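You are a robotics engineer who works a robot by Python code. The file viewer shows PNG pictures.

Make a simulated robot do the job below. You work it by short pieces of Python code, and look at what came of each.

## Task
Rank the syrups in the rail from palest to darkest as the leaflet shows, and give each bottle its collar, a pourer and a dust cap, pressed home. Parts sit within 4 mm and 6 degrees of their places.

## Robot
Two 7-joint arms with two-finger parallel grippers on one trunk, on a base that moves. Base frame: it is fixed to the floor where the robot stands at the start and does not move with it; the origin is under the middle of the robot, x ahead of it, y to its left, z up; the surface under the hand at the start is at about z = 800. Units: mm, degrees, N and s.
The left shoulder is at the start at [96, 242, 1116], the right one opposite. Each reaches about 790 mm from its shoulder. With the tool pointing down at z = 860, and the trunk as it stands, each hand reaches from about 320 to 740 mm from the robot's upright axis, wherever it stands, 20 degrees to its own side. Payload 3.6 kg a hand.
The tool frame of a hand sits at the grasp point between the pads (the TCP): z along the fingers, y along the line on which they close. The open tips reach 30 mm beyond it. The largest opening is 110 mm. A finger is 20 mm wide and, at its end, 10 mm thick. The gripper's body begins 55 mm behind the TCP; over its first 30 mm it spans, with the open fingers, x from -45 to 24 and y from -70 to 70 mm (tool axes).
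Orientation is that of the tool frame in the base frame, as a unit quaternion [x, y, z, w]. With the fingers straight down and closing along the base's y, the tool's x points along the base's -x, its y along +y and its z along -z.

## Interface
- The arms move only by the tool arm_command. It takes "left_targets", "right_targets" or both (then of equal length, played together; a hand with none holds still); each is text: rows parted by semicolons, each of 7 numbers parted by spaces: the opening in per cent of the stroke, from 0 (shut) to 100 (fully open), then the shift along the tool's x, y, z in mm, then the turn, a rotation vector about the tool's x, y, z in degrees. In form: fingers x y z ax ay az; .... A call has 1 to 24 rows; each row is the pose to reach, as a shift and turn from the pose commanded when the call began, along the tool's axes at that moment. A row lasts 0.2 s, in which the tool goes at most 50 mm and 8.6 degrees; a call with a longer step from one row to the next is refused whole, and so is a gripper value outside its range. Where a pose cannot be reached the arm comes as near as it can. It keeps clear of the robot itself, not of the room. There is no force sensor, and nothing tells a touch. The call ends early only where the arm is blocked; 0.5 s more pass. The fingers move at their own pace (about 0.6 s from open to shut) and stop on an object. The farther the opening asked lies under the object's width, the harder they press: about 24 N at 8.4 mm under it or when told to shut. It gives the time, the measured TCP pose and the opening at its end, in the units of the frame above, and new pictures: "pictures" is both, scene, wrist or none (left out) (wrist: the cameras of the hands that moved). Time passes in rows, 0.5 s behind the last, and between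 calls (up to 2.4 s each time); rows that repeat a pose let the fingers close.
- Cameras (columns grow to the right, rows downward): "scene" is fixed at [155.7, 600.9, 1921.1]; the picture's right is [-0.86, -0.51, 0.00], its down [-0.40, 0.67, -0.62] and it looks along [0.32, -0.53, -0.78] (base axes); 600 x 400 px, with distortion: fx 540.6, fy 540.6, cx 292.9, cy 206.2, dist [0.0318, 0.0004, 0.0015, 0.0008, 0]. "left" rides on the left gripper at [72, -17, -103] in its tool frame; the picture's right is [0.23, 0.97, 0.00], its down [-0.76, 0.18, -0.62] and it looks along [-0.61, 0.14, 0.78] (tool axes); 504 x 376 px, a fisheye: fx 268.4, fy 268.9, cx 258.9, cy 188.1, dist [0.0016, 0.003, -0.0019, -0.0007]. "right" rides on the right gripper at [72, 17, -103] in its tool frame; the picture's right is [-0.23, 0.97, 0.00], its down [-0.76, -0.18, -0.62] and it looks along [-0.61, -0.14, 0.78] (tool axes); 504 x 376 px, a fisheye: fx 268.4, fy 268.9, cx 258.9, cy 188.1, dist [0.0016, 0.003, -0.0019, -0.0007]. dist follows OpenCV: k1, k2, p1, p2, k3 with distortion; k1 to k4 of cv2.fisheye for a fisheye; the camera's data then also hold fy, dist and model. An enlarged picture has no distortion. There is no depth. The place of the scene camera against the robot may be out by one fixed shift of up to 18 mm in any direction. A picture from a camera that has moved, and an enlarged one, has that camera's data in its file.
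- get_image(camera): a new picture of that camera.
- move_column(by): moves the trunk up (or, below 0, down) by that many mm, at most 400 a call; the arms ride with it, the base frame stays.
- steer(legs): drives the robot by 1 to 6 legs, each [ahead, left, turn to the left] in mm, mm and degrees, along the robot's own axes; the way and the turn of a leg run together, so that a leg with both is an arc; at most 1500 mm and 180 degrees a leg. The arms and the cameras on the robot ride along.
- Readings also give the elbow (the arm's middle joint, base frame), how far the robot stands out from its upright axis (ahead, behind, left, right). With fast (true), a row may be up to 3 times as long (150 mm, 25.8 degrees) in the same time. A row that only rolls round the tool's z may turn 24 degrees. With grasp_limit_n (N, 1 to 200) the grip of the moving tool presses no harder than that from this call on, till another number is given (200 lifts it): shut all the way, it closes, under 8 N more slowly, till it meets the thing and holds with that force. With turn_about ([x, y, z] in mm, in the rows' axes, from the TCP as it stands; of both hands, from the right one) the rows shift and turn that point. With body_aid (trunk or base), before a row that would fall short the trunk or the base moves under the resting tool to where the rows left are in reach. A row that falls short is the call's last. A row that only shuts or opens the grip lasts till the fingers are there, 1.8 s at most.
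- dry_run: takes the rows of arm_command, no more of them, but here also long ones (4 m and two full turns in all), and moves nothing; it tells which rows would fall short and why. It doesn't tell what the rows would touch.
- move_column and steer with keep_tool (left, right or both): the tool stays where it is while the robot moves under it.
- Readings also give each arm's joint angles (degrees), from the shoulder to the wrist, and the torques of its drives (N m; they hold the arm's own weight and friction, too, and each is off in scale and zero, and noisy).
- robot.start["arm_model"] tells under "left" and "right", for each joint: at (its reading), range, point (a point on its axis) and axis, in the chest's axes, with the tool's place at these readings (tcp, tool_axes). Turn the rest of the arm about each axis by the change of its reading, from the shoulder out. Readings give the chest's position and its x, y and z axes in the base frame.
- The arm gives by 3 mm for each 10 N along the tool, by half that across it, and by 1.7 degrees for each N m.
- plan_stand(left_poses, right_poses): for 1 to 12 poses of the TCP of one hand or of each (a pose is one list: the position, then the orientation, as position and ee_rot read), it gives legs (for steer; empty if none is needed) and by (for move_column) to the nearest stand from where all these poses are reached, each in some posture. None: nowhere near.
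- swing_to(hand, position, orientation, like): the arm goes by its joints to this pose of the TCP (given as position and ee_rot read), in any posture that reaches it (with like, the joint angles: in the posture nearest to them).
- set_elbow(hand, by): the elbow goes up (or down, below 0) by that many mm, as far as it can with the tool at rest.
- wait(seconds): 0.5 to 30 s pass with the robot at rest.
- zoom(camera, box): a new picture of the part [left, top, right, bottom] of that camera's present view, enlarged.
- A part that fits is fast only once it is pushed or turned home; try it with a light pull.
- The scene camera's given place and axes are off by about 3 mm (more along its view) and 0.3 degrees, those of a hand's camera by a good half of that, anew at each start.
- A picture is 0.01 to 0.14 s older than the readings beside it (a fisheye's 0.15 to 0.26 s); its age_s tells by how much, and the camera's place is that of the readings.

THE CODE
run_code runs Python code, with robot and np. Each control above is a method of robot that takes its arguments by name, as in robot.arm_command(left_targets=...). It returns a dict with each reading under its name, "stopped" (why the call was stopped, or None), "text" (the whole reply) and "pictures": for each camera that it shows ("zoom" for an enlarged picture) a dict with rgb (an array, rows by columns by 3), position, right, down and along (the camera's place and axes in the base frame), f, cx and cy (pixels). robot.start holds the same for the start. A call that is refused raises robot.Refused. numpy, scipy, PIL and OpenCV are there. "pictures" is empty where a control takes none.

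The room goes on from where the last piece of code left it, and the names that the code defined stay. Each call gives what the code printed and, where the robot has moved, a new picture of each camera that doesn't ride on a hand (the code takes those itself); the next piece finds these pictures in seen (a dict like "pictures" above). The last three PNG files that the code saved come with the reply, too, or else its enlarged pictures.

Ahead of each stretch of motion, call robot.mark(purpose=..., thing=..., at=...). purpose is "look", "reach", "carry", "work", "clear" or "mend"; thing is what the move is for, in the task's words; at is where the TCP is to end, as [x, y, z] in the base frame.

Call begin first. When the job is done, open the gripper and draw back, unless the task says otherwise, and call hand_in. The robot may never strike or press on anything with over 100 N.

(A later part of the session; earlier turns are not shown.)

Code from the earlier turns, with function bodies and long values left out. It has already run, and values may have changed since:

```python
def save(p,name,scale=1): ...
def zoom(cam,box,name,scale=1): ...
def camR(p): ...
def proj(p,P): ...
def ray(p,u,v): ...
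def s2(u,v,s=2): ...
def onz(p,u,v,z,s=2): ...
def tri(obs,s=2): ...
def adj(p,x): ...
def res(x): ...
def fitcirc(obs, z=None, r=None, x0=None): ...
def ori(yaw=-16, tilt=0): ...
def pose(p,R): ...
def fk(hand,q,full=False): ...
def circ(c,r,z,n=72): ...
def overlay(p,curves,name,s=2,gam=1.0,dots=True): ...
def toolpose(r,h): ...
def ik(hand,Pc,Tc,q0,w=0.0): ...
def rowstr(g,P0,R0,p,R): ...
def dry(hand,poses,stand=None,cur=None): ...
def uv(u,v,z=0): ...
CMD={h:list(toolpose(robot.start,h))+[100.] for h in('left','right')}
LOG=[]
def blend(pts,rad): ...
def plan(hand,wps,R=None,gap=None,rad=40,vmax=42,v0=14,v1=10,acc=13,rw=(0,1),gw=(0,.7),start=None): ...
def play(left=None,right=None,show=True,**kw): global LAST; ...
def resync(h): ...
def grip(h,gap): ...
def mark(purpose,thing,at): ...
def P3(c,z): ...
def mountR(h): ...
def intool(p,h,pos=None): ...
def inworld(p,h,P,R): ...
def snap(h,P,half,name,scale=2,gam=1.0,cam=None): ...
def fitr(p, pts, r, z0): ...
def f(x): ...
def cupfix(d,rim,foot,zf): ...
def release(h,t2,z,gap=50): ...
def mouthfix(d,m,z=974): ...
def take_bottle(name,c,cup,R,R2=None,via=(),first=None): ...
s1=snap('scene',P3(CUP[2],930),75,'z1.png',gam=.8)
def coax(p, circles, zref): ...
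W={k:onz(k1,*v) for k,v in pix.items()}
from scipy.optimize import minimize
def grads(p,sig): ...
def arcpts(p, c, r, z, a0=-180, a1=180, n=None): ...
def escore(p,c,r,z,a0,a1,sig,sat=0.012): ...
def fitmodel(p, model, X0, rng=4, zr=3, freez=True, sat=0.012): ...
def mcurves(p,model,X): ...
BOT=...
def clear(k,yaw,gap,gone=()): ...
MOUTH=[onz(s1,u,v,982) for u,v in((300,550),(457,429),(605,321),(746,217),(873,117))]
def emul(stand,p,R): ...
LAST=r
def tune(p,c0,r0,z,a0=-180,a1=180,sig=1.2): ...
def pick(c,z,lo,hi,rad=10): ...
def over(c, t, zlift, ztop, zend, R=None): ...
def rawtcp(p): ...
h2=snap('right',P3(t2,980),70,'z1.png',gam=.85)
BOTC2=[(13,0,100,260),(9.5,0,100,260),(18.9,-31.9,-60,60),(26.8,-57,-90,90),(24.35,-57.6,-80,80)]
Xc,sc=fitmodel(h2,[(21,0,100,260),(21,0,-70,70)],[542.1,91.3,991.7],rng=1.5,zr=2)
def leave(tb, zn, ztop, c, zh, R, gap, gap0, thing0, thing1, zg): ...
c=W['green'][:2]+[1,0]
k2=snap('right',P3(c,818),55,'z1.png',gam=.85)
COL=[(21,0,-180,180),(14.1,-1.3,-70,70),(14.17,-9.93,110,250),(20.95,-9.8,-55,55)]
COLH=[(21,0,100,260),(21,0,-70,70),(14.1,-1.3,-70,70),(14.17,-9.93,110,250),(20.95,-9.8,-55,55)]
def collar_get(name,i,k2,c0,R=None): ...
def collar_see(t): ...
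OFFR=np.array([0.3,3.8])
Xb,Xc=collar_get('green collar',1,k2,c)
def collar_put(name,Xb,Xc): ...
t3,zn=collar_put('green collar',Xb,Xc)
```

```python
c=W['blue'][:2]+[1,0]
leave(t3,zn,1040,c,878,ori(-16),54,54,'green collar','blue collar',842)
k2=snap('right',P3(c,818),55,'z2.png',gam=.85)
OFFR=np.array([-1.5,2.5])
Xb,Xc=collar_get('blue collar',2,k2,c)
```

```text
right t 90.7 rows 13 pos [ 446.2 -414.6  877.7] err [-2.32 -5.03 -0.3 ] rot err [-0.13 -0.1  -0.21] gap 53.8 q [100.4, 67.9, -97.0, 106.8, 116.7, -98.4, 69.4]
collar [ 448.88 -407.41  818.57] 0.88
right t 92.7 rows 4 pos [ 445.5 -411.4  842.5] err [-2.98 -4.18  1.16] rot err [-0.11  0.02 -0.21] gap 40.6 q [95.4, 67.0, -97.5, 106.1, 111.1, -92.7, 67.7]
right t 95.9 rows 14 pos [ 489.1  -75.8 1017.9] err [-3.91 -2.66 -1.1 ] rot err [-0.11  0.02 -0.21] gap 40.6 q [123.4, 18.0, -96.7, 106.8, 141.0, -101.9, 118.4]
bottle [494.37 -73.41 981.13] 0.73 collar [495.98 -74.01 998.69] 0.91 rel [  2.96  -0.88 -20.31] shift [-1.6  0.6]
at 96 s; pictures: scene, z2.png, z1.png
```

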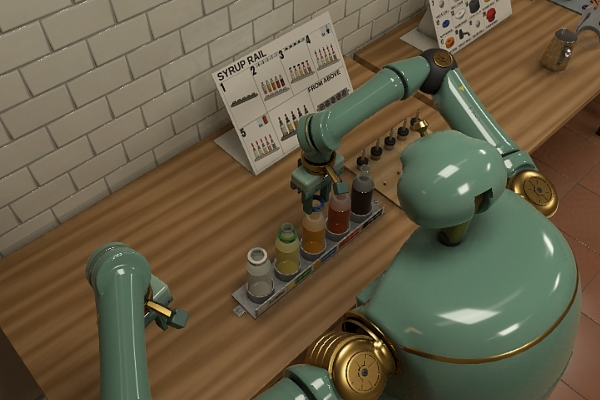

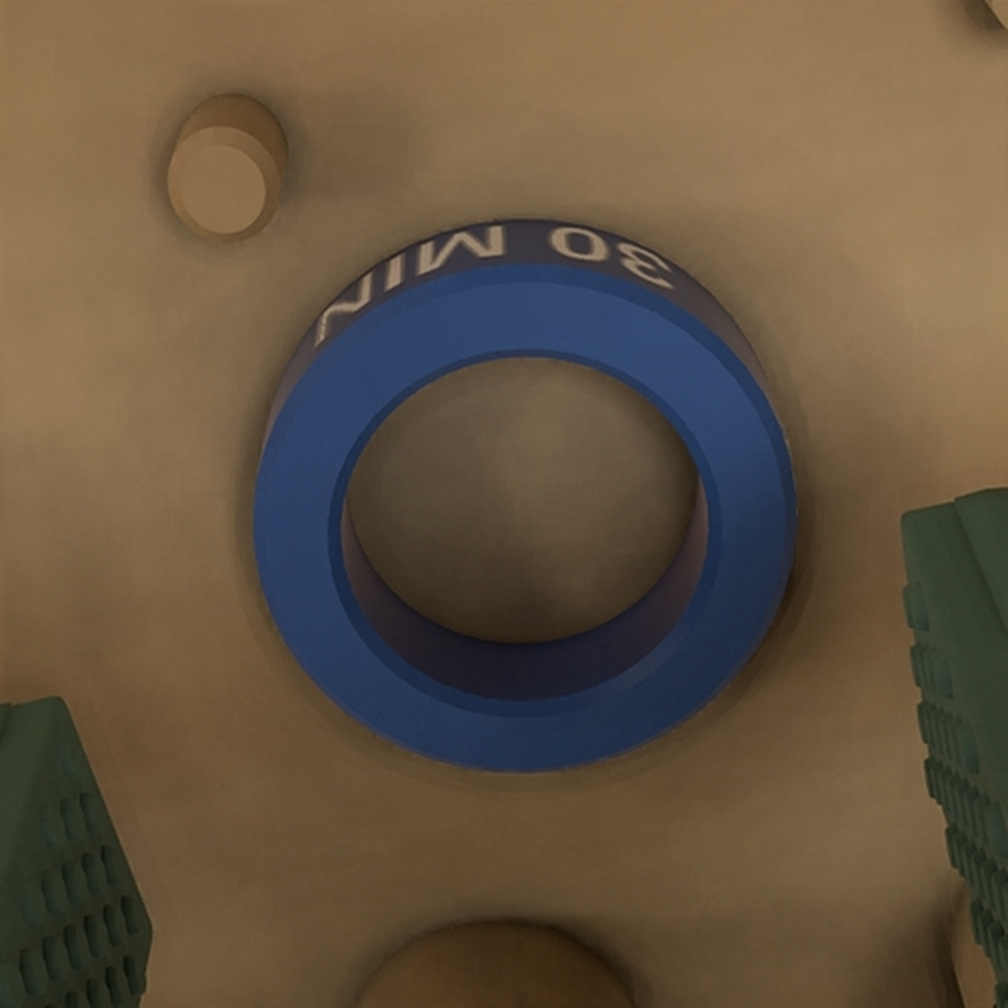

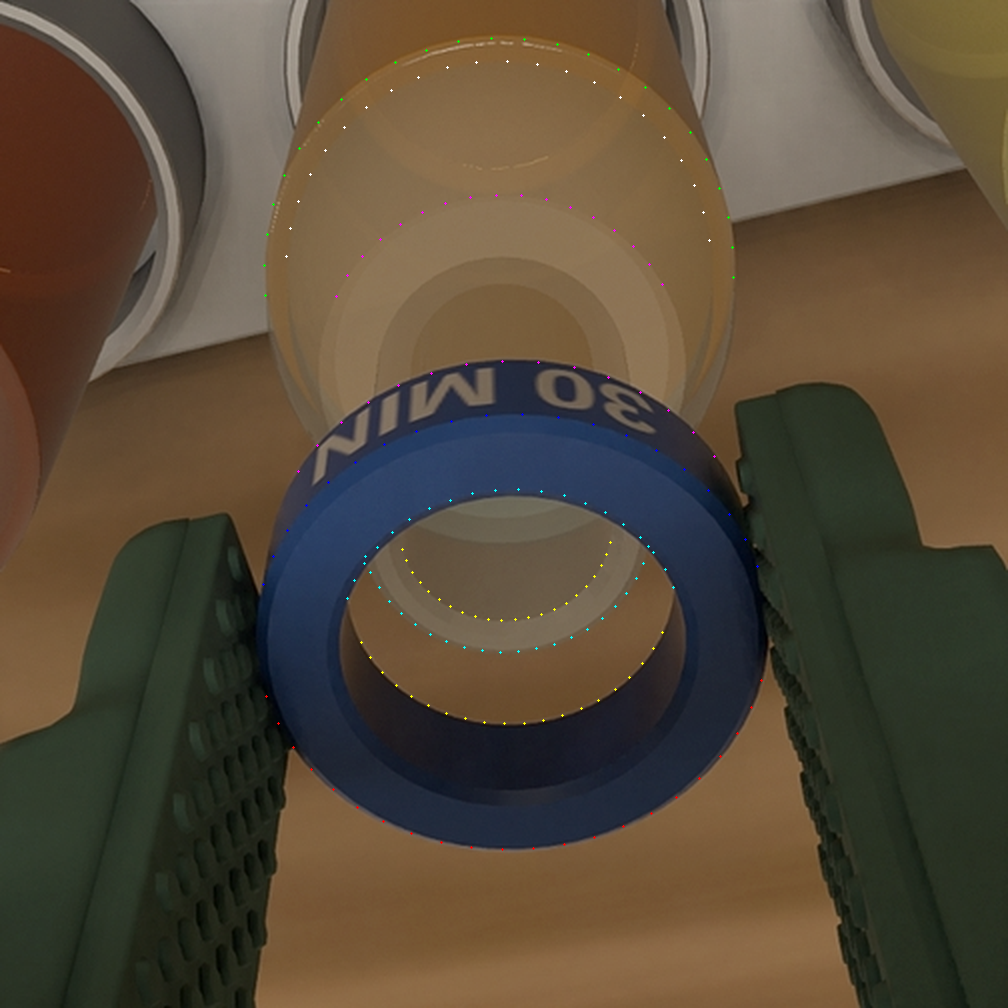

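```python
t3,zn=collar_put('blue collar',Xb,Xc)
for y in (50,55,59,64,70,75): print(y,clear('red',y,52,['white','green','blue']))
print(dry('right',[(P3(W['red'],900),ori(62)),(P3(W['red'],843),ori(62)),(P3(MOUTH[3],1046),ori(30)),(P3(MOUTH[3],975),ori(30))],cur=LAST))
```

```text
right t 98.3 rows 10 pos [489.5 -76.  982.4] err [-1.91 -3.47 -2.04] rot err [-0.03 -0.23 -0.21] gap 40.6 q [119.6, 18.2, -98.5, 108.8, 134.6, -98.6, 118.6]
zn 979.9439761356934 mouth [493.69 -72.06 986.45] 0.74 collar [494.93 -73.6  963.98] 0.86 mouth over collar top (about 21.3 when home) [-1.23  1.54 22.46] bottle lift 5.315475755657076
50 (np.float64(7.9), 'g4')
55 (np.float64(10.6), 'g4')
59 (np.float64(12.6), 'g4')
64 (np.float64(14.9), 'g4')
70 (np.float64(13.7), 'g5')
75 (np.float64(11.2), 'g5')
every row is in reach
at 98 s; pictures: scene, z1.png
```

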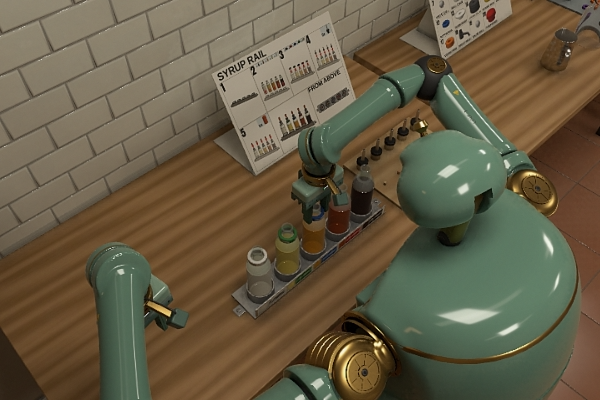

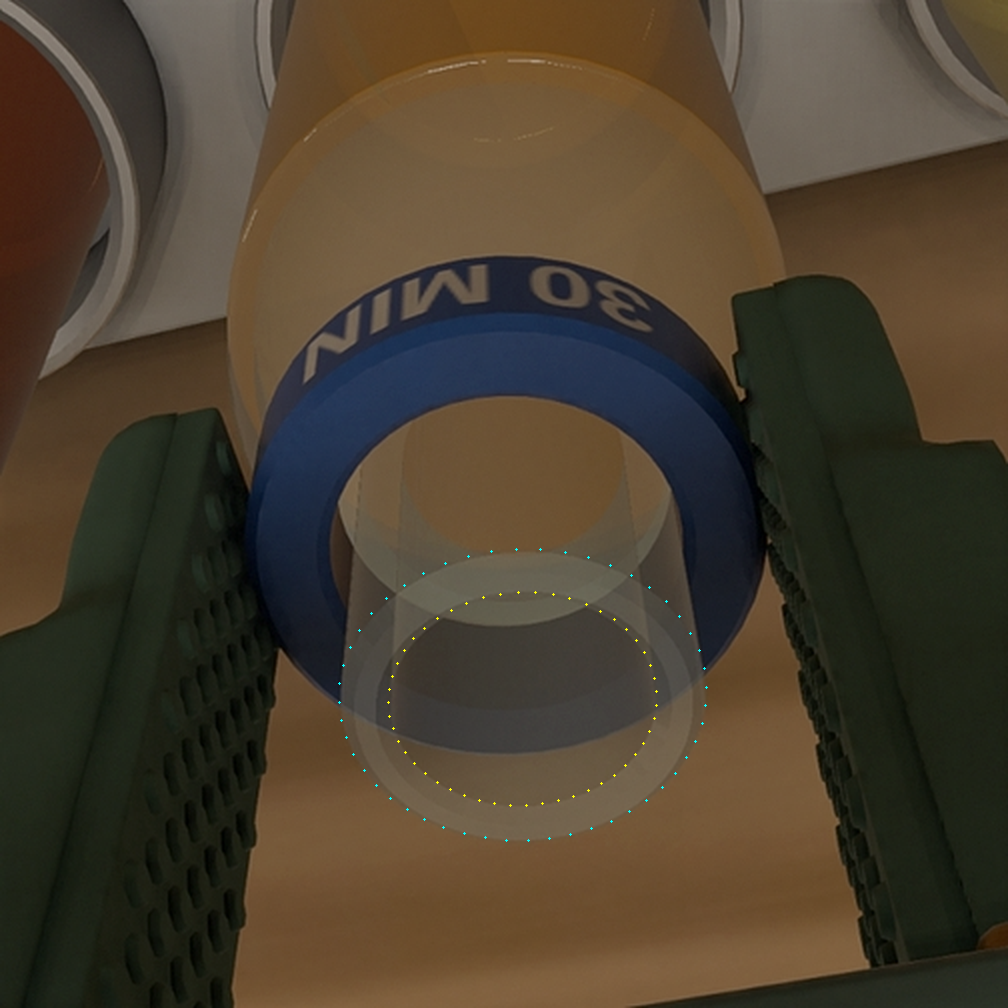

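```python
def collar_get(name,i,k2,c0,R=None):
    X,sc=fitmodel(k2,COL,P3(c0,820),rng=7,zr=4); print('collar',X,sc); assert sc>.55
    Y=onz(k2,*((proj(k2,X)[0]+.5)*2-.5),X[2]+.5)
    pick(Y[:2],843,39,44)
    t=MOUTH[i][:2]+OFFR
    mark('carry',name,P3(t,979))
    play(right=over(Y,t,905,1046,1020,R))
    return collar_see(t)
c=W['red'][:2]+[1.5,0]
leave(t3,zn,1040,c,882,ori(62),54,54,'blue collar','red collar',843)
k2=snap('right',P3(c,818),62,'z2.png',gam=.85)
OFFR=np.array([-1.0,2.0])
Xb,Xc=collar_get('red collar',3,k2,c,ori(25))
```

```text
right t 103.5 rows 17 pos [ 390.7 -567.6  883.5] err [-3.85 -3.05  1.5 ] rot err [-0.1  -0.06  0.01] gap 53.9 q [85.2, 79.2, -77.8, 88.6, 118.9, -102.9, -36.8]
collar [ 394.96 -565.24  817.51] 0.9
right t 105.6 rows 5 pos [ 392.2 -569.5  843.3] err [-2.62 -4.09  0.3 ] rot err [-0.16  0.04 -0.15] gap 39.8 q [80.3, 77.6, -78.8, 86.3, 114.6, -95.3, -40.7]
right t 109.3 rows 16 pos [ 466.  -158.8 1019.7] err [-3.68 -3.43 -0.3 ] rot err [ 0.05 -0.22  0.18] gap 39.8 q [117.4, 34.2, -89.4, 116.5, 142.1, -113.0, 78.5]
bottle [ 470.2  -154.27  983.04] 0.74 collar [ 470.04 -155.23  998.69] 0.9 rel [  0.36   0.14 -21.31] shift [0.16 0.97]
at 109 s; pictures: scene, z2.png, z1.png
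```

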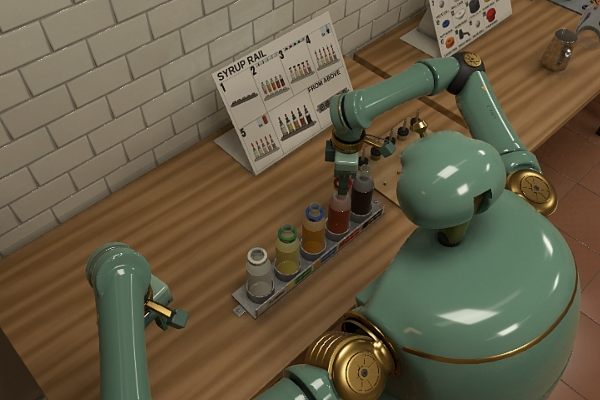

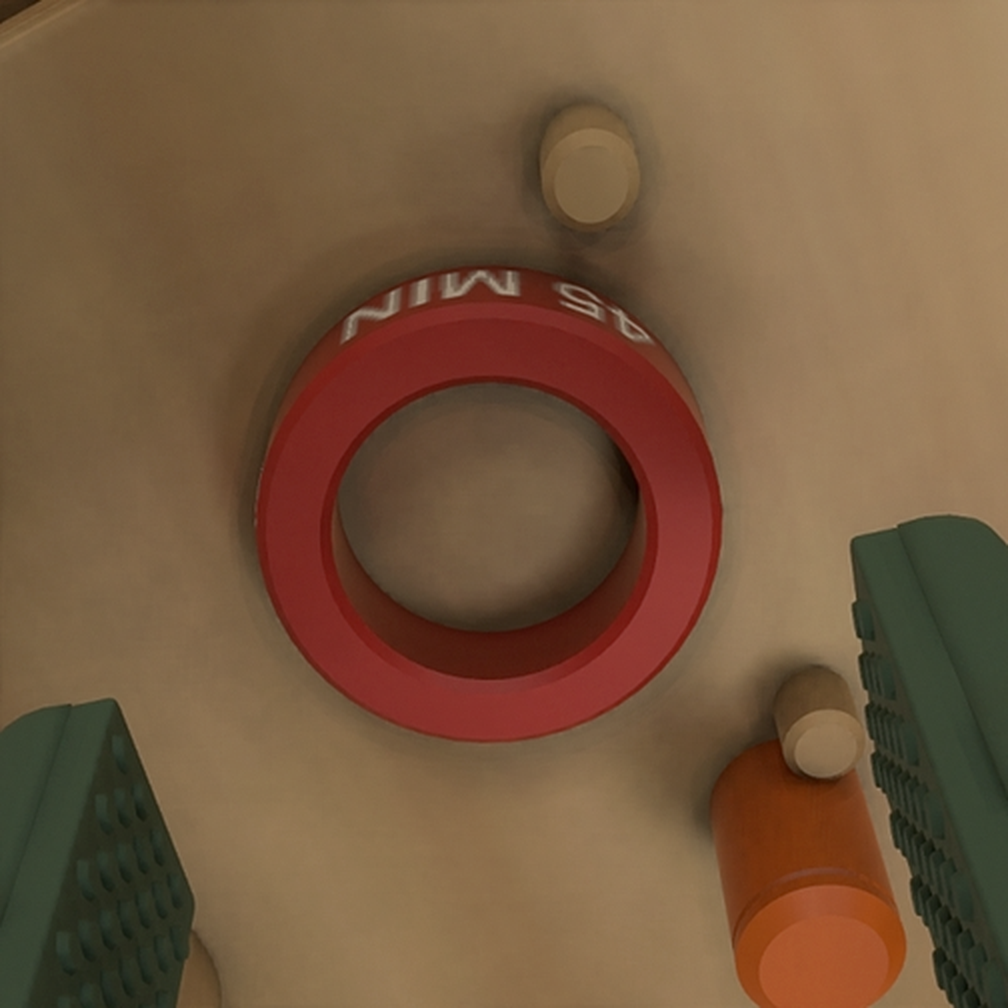

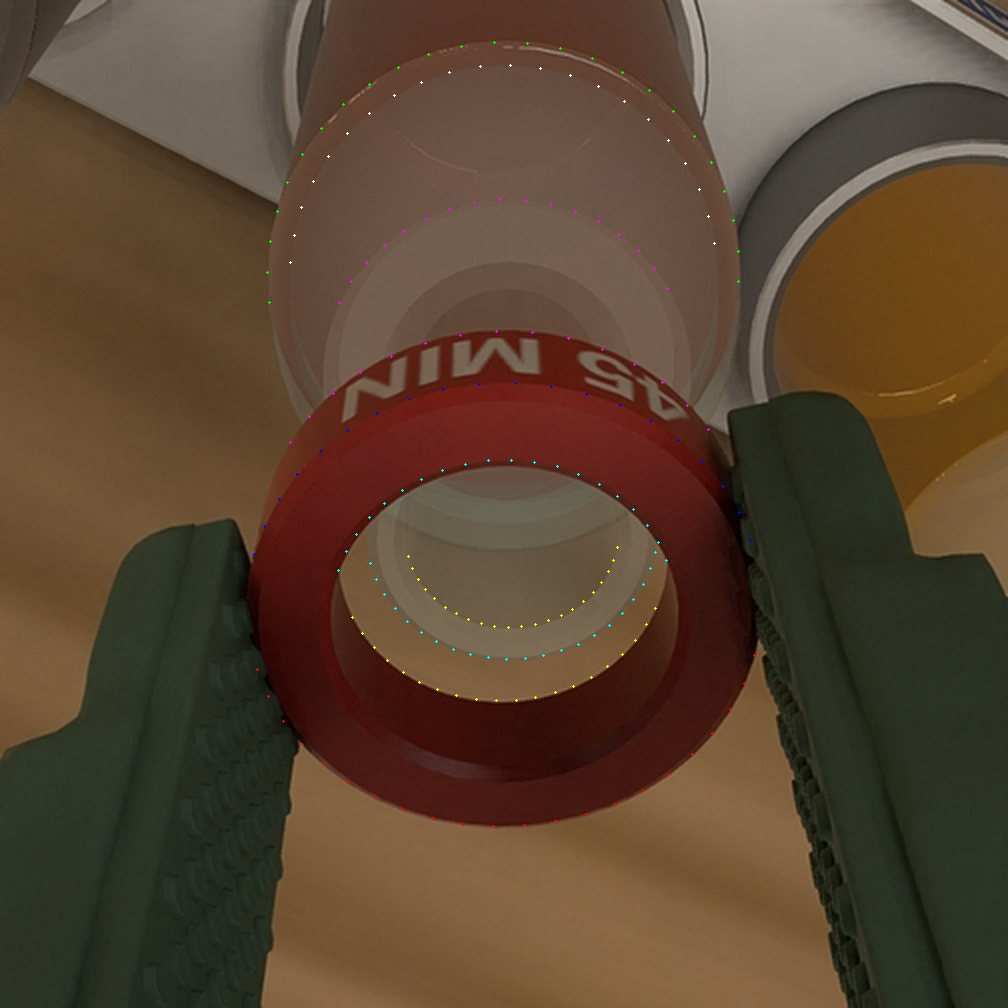

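```python
t3,zn=collar_put('red collar',Xb,Xc)
```

```text
right t 111.7 rows 10 pos [ 467.4 -158.3  987.1] err [-2.44 -3.9  -0.24] rot err [-0.09 -0.14  0.18] gap 39.8 q [113.2, 34.4, -90.6, 117.8, 136.1, -110.4, 78.0]
zn 982.8433426591822 mouth [ 469.47 -153.3   985.64] 0.74 collar [ 470.44 -154.14  965.74] 0.85 mouth over collar top (about 21.3 when home) [-0.97  0.84 19.9 ] bottle lift 2.5980099187253245
at 112 s; pictures: scene, z1.png
```

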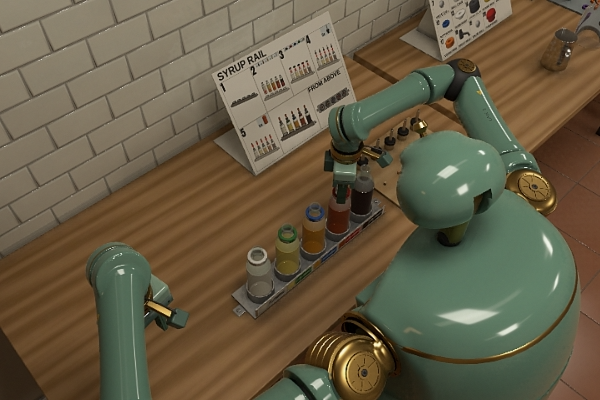

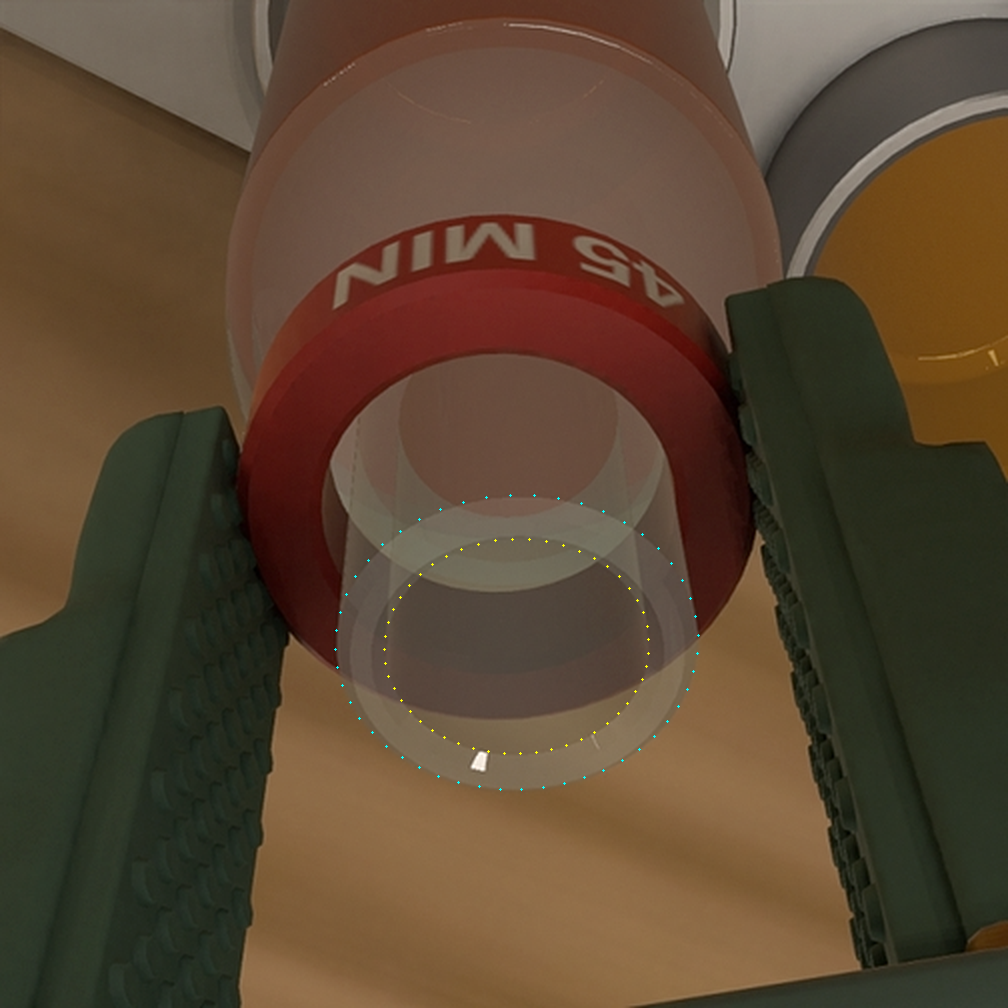

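```python
hh=snap('right',P3(t3,900),95,None); P0=CMD['right'][0]
CUPM=[(32,0,-100,-50),(32,0,50,100),(32,0,-50,50),(30,0,-100,100)]
Xr,sr=fitmodel(hh,CUPM,P3(t3,841),rng=3,zr=6); print('cup rim',Xr,sr)
Xl,sl=fitmodel(hh,[(26.8,0,-100,100),(24.35,-.6,-80,80)],P3(t3,928.5),rng=3,zr=6); print('liquid',Xl,sl)
overlay(hh,mcurves(hh,CUPM,Xr)+mcurves(hh,[(26.8,0,-100,100)],Xl),'z1.png',gam=.8)
sa=snap('scene',P3(MOUTH[3],900),40,'z2.png',gam=.8)
for p in (s1,sa):
    for i in (2,3,4):
        print(i,fitmodel(p,[(26.8,0,-90,90)],P3(MOUTH[i],925),rng=2,freez=False))
print([ (r['right_position'][2],r['right_joint torques']) for r in LOG[-2:]])
```

```text
cup rim [ 470.3  -153.31  843.18] 0.94
liquid [ 469.45 -153.42  928.73] 0.77
2 (array([494.  , -75.63, 925.  ]), np.float64(0.88))
3 (array([ 469.95, -156.91,  925.  ]), np.float64(0.92))
4 (array([ 449.65, -237.92,  925.  ]), np.float64(0.93))
2 (array([494.37, -76.  , 925.  ]), np.float64(0.89))
3 (array([ 470.6 , -157.04,  925.  ]), np.float64(0.9))
4 (array([ 449.28, -237.85,  925.  ]), np.float64(0.8))
[(1019.7, [12.1, -0.95, 7.63, -2.38, -0.08, 0.26, -0.09]), (987.1, [13.11, -0.11, 7.91, -1.32, -0.03, 0.17, -0.06])]
at 112 s; pictures: z1.png, z2.png
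```

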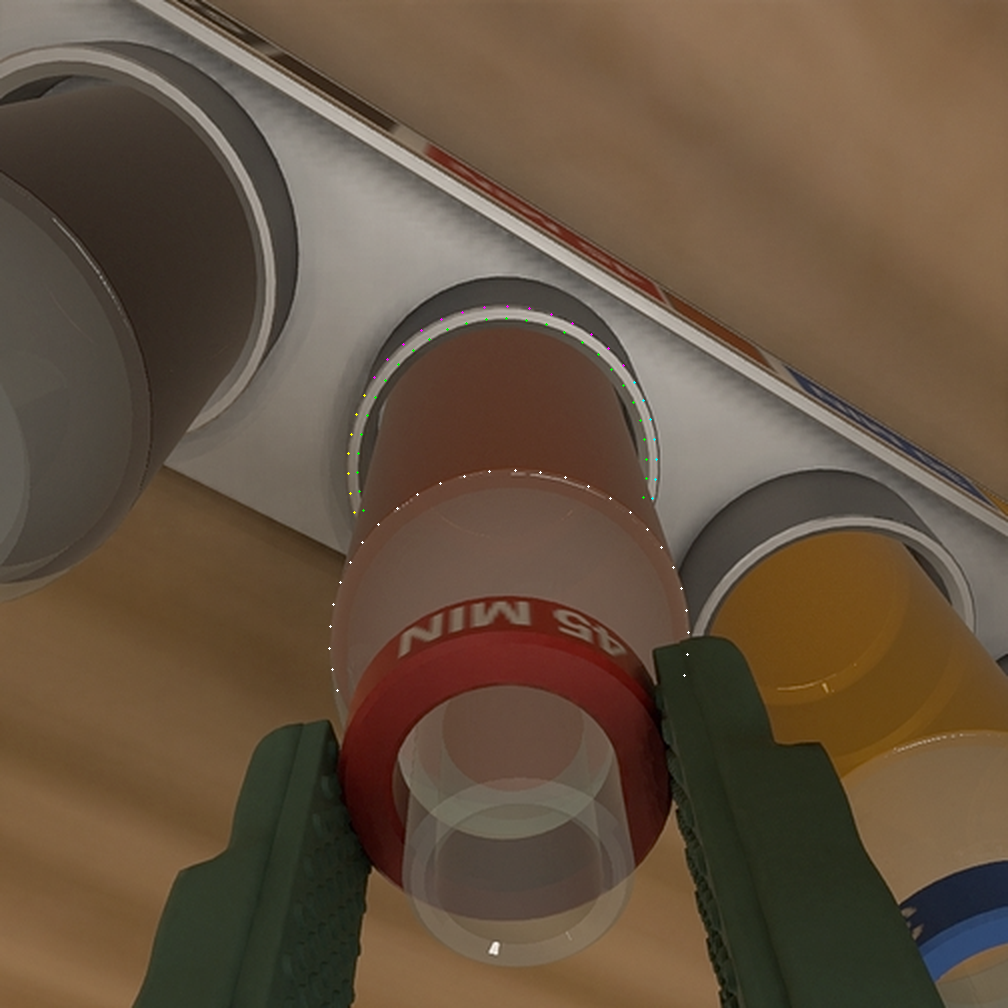

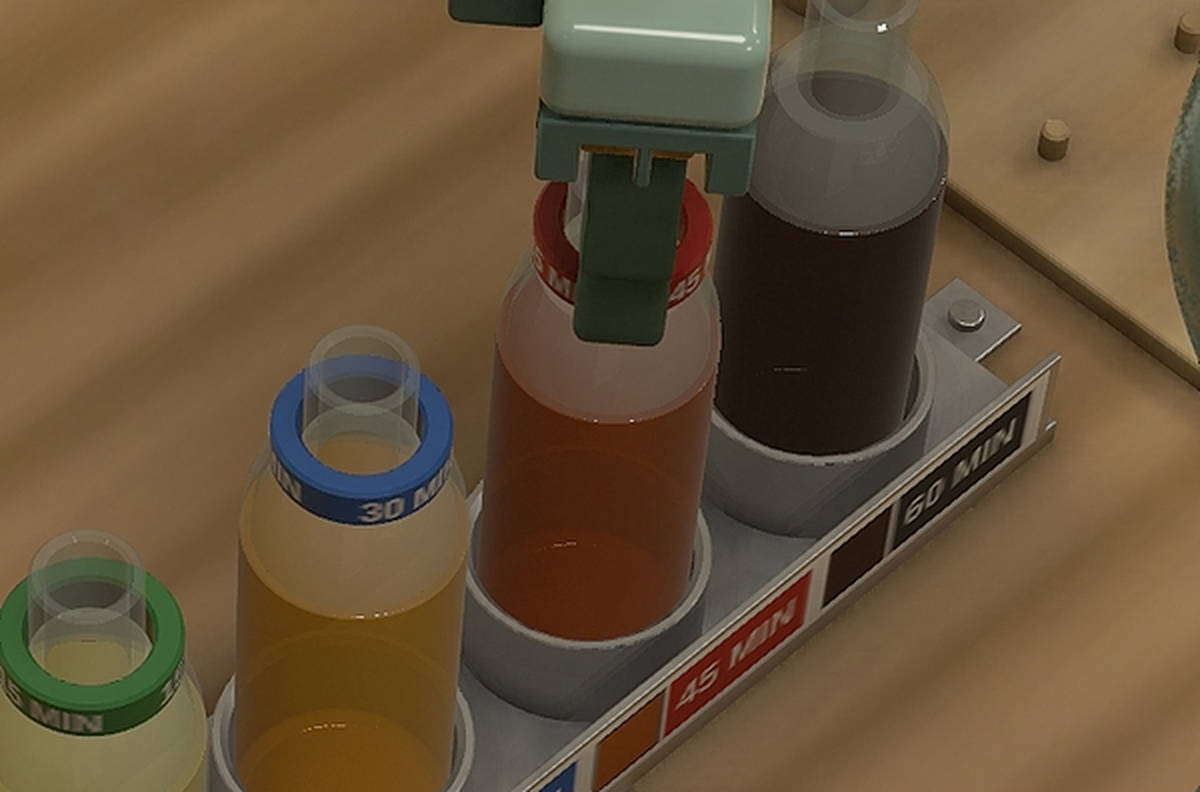

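```python
R0=CMD['right'][1]
mark('mend','red collar',P3(t3,zn))
play(right=[[P3(t3,zn+9),R0,0.],[P3(t3,zn+13),R0,0.]])
h=snap('right',P3(t3,zn-8),70,None); P0=CMD['right'][0]
MM=[(13,0,-180,180),(9.5,0,-180,180),(26.8,-57,-70,70),(24.35,-57.6,-70,70)]
print(fitmodel(h,MM,P3(t3,985.5),rng=3,zr=4),fitmodel(h,MM,P3(t3,993),rng=3,zr=4),fitmodel(h,COLH[:3],P0-[0,0,21.5],rng=2,zr=3))
save(h,'z1.png',2)
```

```text
right t 112.5 rows 2 pos [ 467.1 -157.9  995.5] err [-2.74 -3.5  -0.34] rot err [-0.09 -0.14  0.18] gap 39.8 q [114.7, 34.2, -90.5, 117.3, 137.9, -110.9, 78.0]
(array([ 470.32, -154.05,  982.96]), np.float64(0.78)) (array([ 467.98, -155.07,  992.02]), np.float64(0.53)) (array([ 470.65, -154.15,  973.76]), np.float64(0.87))
at 112 s; pictures: scene, z1.png
```

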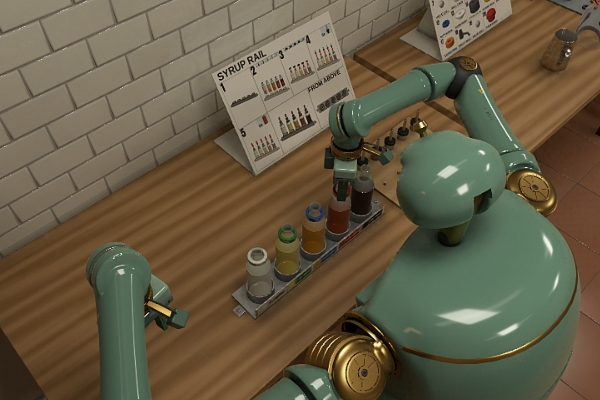

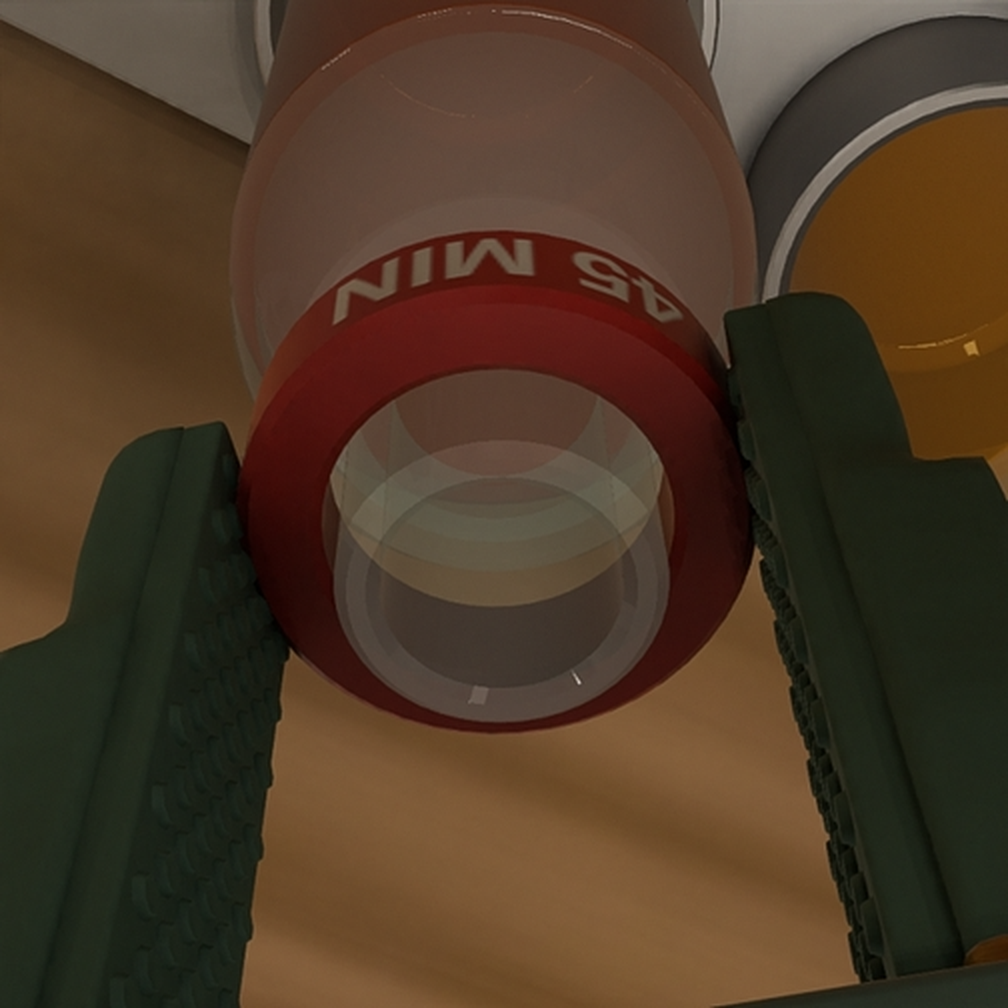

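```python
rows=plan('right',[P3(t3,1018)],v0=8,v1=5,acc=5,vmax=13)
play(right=rows)
Xb,Xc=collar_see(t3)
P0=CMD['right'][0]; t3=P0[:2]+(Xb-Xc)[:2]; zn=982.0-31.8+(P0[2]-Xc[2]+10.3); print(zn)
assert np.linalg.norm((Xb-Xc)[:2])<2.5
mark('work','red collar',P3(t3,zn))
rows=[[P3(t3,P0[2]-2),R0,0.]]
rows+=plan('right',[P3(t3,zn-7)],v0=4,v1=4,acc=4,vmax=12,start=rows[-1])
play(right=rows)
def state(t,zc,name='z2.png'):
    P0=CMD['right'][0]
    h=snap('right',P3(t,P0[2]-18),70,name); hh=snap('right',P3(t,850),50,None)
    Xm,sm=fitmodel(h,MM,P3(t,zc+22),rng=3,zr=4); Xk,sk=fitmodel(h,COLH[:3],P3(t,zc),rng=3,zr=3)
    Xr,sr=fitmodel(hh,CUPM,P3(t,841+(P0[2]-LAST['right_position'][2])),rng=3,zr=6)
    print('mouth',Xm,sm,'collar',Xk,sk,'rim',Xr,sr,'mouth-collar',Xm-Xk,'mouth-rim',(Xm-Xr)[2].round(1),'torques',LAST['right_joint torques'])
state(t3,CMD['right'][0][2]-21.5)
```

```text
right t 113.3 rows 3 pos [ 466.1 -159.6 1016.1] err [-3.74 -5.2  -1.9 ] rot err [-0.09 -0.14  0.18] gap 39.8 q [117.8, 34.3, -90.2, 116.5, 141.7, -112.1, 77.9]
bottle [ 474.51 -152.33  981.4 ] 0.54 collar [ 470.22 -154.22  996.69] 0.9 rel [  0.38   0.18 -21.31] shift [4.29 1.89]
981.8084168907919
Traceback (most recent call last):
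  File "code64", line 6, in <module>
    assert np.linalg.norm((Xb-Xc)[:2])<2.5
           ^^^^^^^^^^^^^^^^^^^^^^^^^^^^^^^
AssertionError
at 113 s; pictures: scene, z1.png
```

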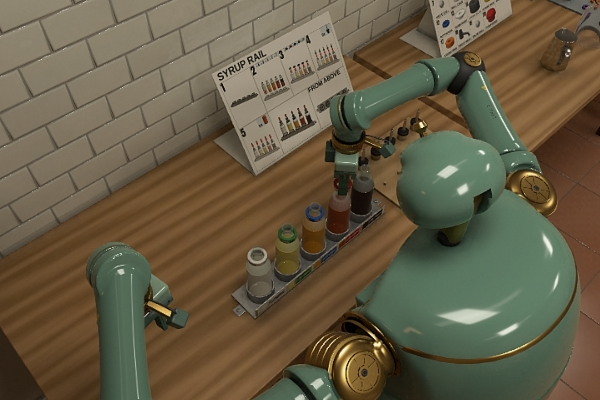

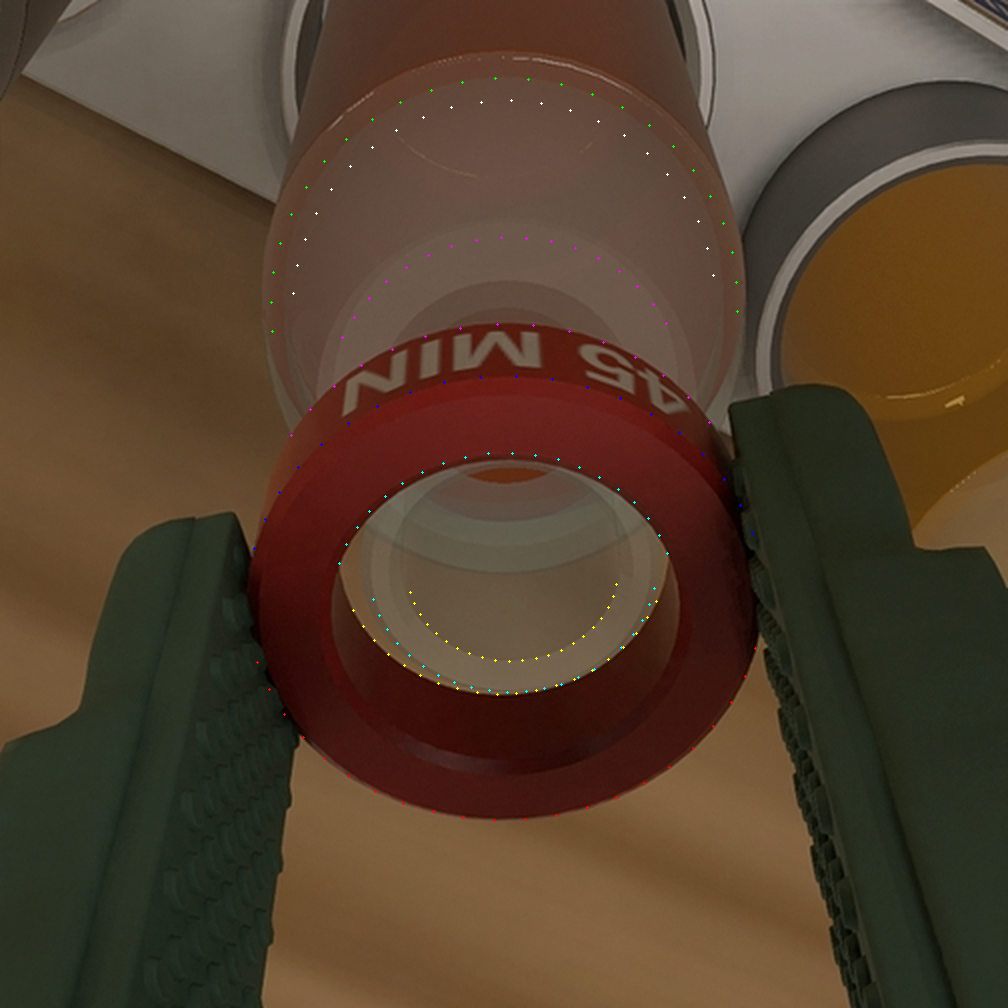

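```python
_fit=fitmodel
def fitwide(p,model,X0,rng=4,zs=(-3,1,5),**k):
    res=[_fit(p,model,np.array(X0,float)+[0,0,dz],rng=rng,zr=3,**k) for dz in zs]
    return max(res,key=lambda r:r[1])
def collar_see(t):
    h=snap('right',P3(t,984),70,None); P0=CMD['right'][0]
    Xb,sb=fitwide(h,BOTC2,P3(t,981),rng=5); Xc,sc=fitmodel(h,COLH,P0-[0,0,21],rng=3.5,zr=4)
    print('bottle',Xb,sb,'collar',Xc,sc,'rel',Xc-P0,'shift',(Xb-Xc)[:2])
    overlay(h,mcurves(h,BOTC2,Xb)+mcurves(h,COLH,Xc),'z1.png',gam=.85); return Xb,Xc
t3=CMD['right'][0][:2].copy()
Xb,Xc=collar_see(t3)
```

```text
bottle [ 470.46 -153.53  987.81] 0.76 collar [ 470.22 -154.22  996.7 ] 0.9 rel [  0.38   0.18 -21.3 ] shift [0.24 0.7 ]
at 113 s; pictures: z1.png
```

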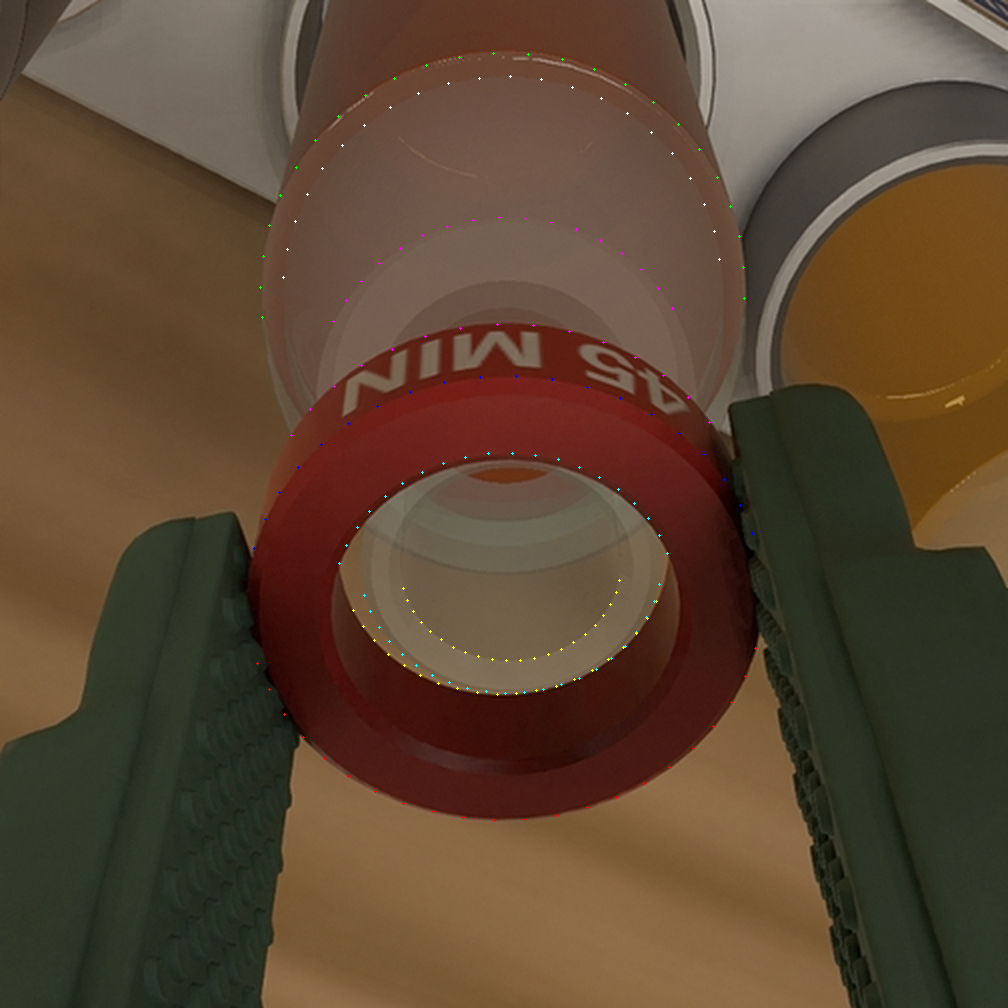

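```python
g0=robot.get_image(camera='right')['pictures']['right']; print(g0['age_s'],g0['position'])
LAST=robot.wait(seconds=0.5); print(LAST['right_position'],LAST['time'],LAST['chest position'])
g1=robot.get_image(camera='right')['pictures']['right']; print(g1['age_s'],g1['position'])
Xb,Xc=collar_see(t3)
```

```text
0.247 [ 393.7 -174.  1118.3]
[466.2, -159.5, 1015.9] 113.8 [161.2, 45.2, 1120.9]
0.226 [ 393.8 -173.9 1118. ]
bottle [ 470.93 -153.17  983.86] 0.73 collar [ 470.26 -154.19  996.63] 0.9 rel [  0.42   0.21 -21.37] shift [0.67 1.02]
at 114 s; pictures: scene, z1.png
```

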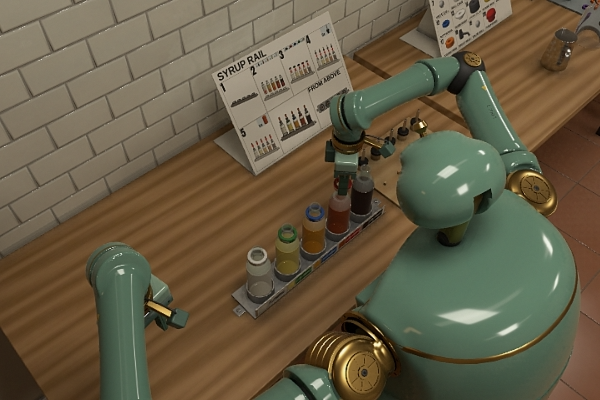

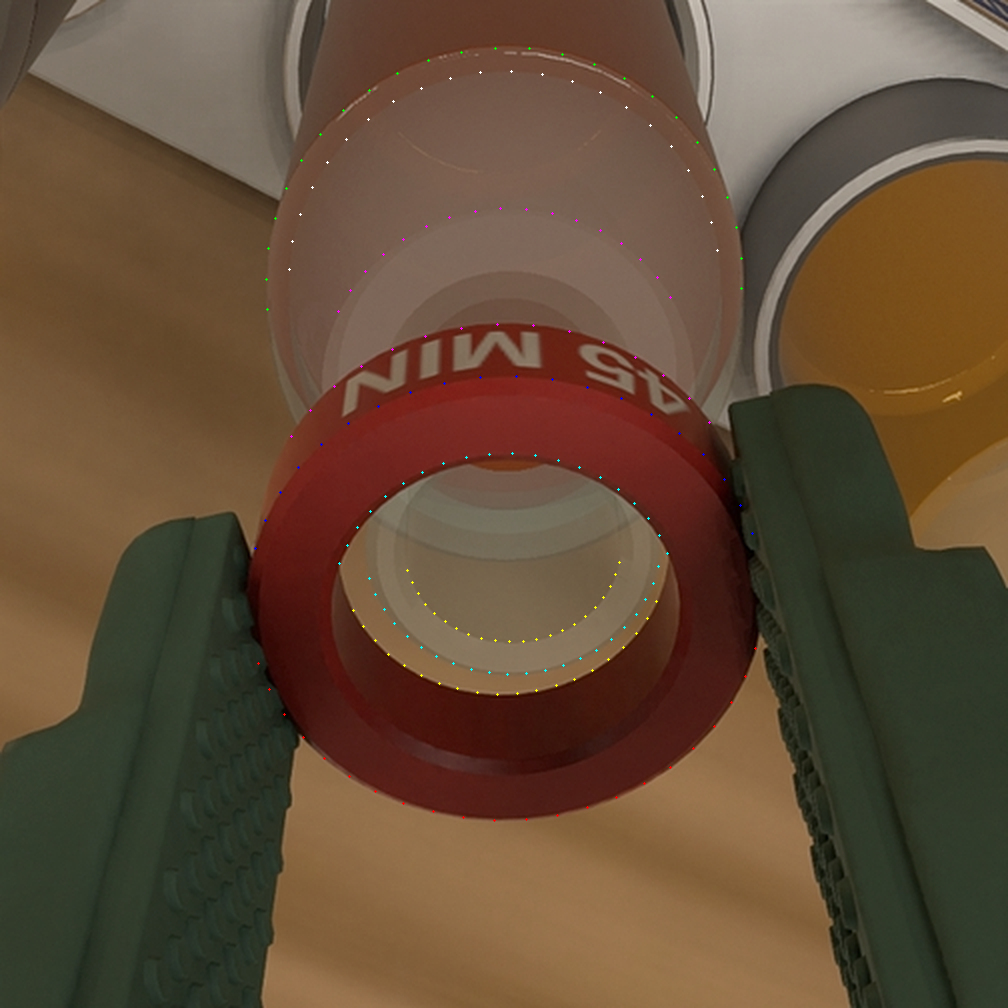

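```python
P0=CMD['right'][0]; t3=P0[:2]+(Xb-Xc)[:2]*.8; zn=983.0-31.8+(P0[2]-Xc[2]+10.3); print(zn)
mark('work','red collar',P3(t3,zn))
rows=[[P3(t3,P0[2]-2),R0,0.]]
rows+=plan('right',[P3(t3,zn-7)],v0=4,v1=3,acc=4,vmax=12,start=rows[-1]); rows+=[rows[-1]]
play(right=rows)
def state(t,zc,name='z2.png'):
    P0=CMD['right'][0]
    h=snap('right',P3(t,P0[2]-18),70,name); hh=snap('right',P3(t,850),50,None)
    Xm,sm=fitwide(h,MM,P3(t,zc+20),rng=2.5,zs=(-5,-1,3)); Xk,sk=fitmodel(h,COLH[:3],P3(t,zc),rng=3,zr=3)
    Xr,sr=fitwide(hh,CUPM,P3(t,841+(P0[2]-LAST['right_position'][2])),rng=2.5,zs=(-2,2))
    print('mouth',Xm,sm,'collar',Xk,sk,'rim',Xr,sr,'mouth-collar',Xm-Xk,'mouth-rim',(Xm-Xr)[2].round(1),'torques',LAST['right_joint torques'])
state(t3,CMD['right'][0][2]-21.5,'z1.png')
play(right=[[P3(t3,zn),R0,0.],[P3(t3,zn+5),R0,0.],[P3(t3,zn+6),R0,0.],[P3(t3,zn+6),R0,0.]])
state(t3,CMD['right'][0][2]-21.5,'z2.png')
```

```text
982.8708971274693
right t 115.5 rows 8 pos [ 466.5 -156.9  981.4] err [-3.88 -3.31  5.53] rot err [ 0.05 -0.22  0.18] gap 39.8 q [112.0, 34.2, -90.3, 118.0, 135.1, -110.5, 78.3]
mouth [ 471.24 -154.03  976.19] 0.76 collar [ 471.12 -153.44  953.98] 0.86 rim [ 471.81 -153.94  835.03] 0.92 mouth-collar [ 0.13 -0.6  22.21] mouth-rim 141.2 torques [8.88, -1.06, 4.34, -0.74, -0.27, 0.48, 0.04]
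right t 116.4 rows 4 pos [ 469.  -156.4  988.3] err [-1.38 -2.81 -0.57] rot err [-0.09 -0.14  0.18] gap 39.8 q [113.1, 34.3, -90.2, 117.6, 136.5, -110.9, 78.1]
mouth [ 470.98 -153.43  984.05] 0.75 collar [ 471.08 -153.45  967.03] 0.85 rim [ 471.71 -153.24  842.54] 0.92 mouth-collar [-0.1   0.01 17.02] mouth-rim 141.5 torques [13.19, -0.88, 8.01, -1.93, -0.01, 0.13, -0.07]
at 116 s; pictures: scene, z1.png, z2.png
```

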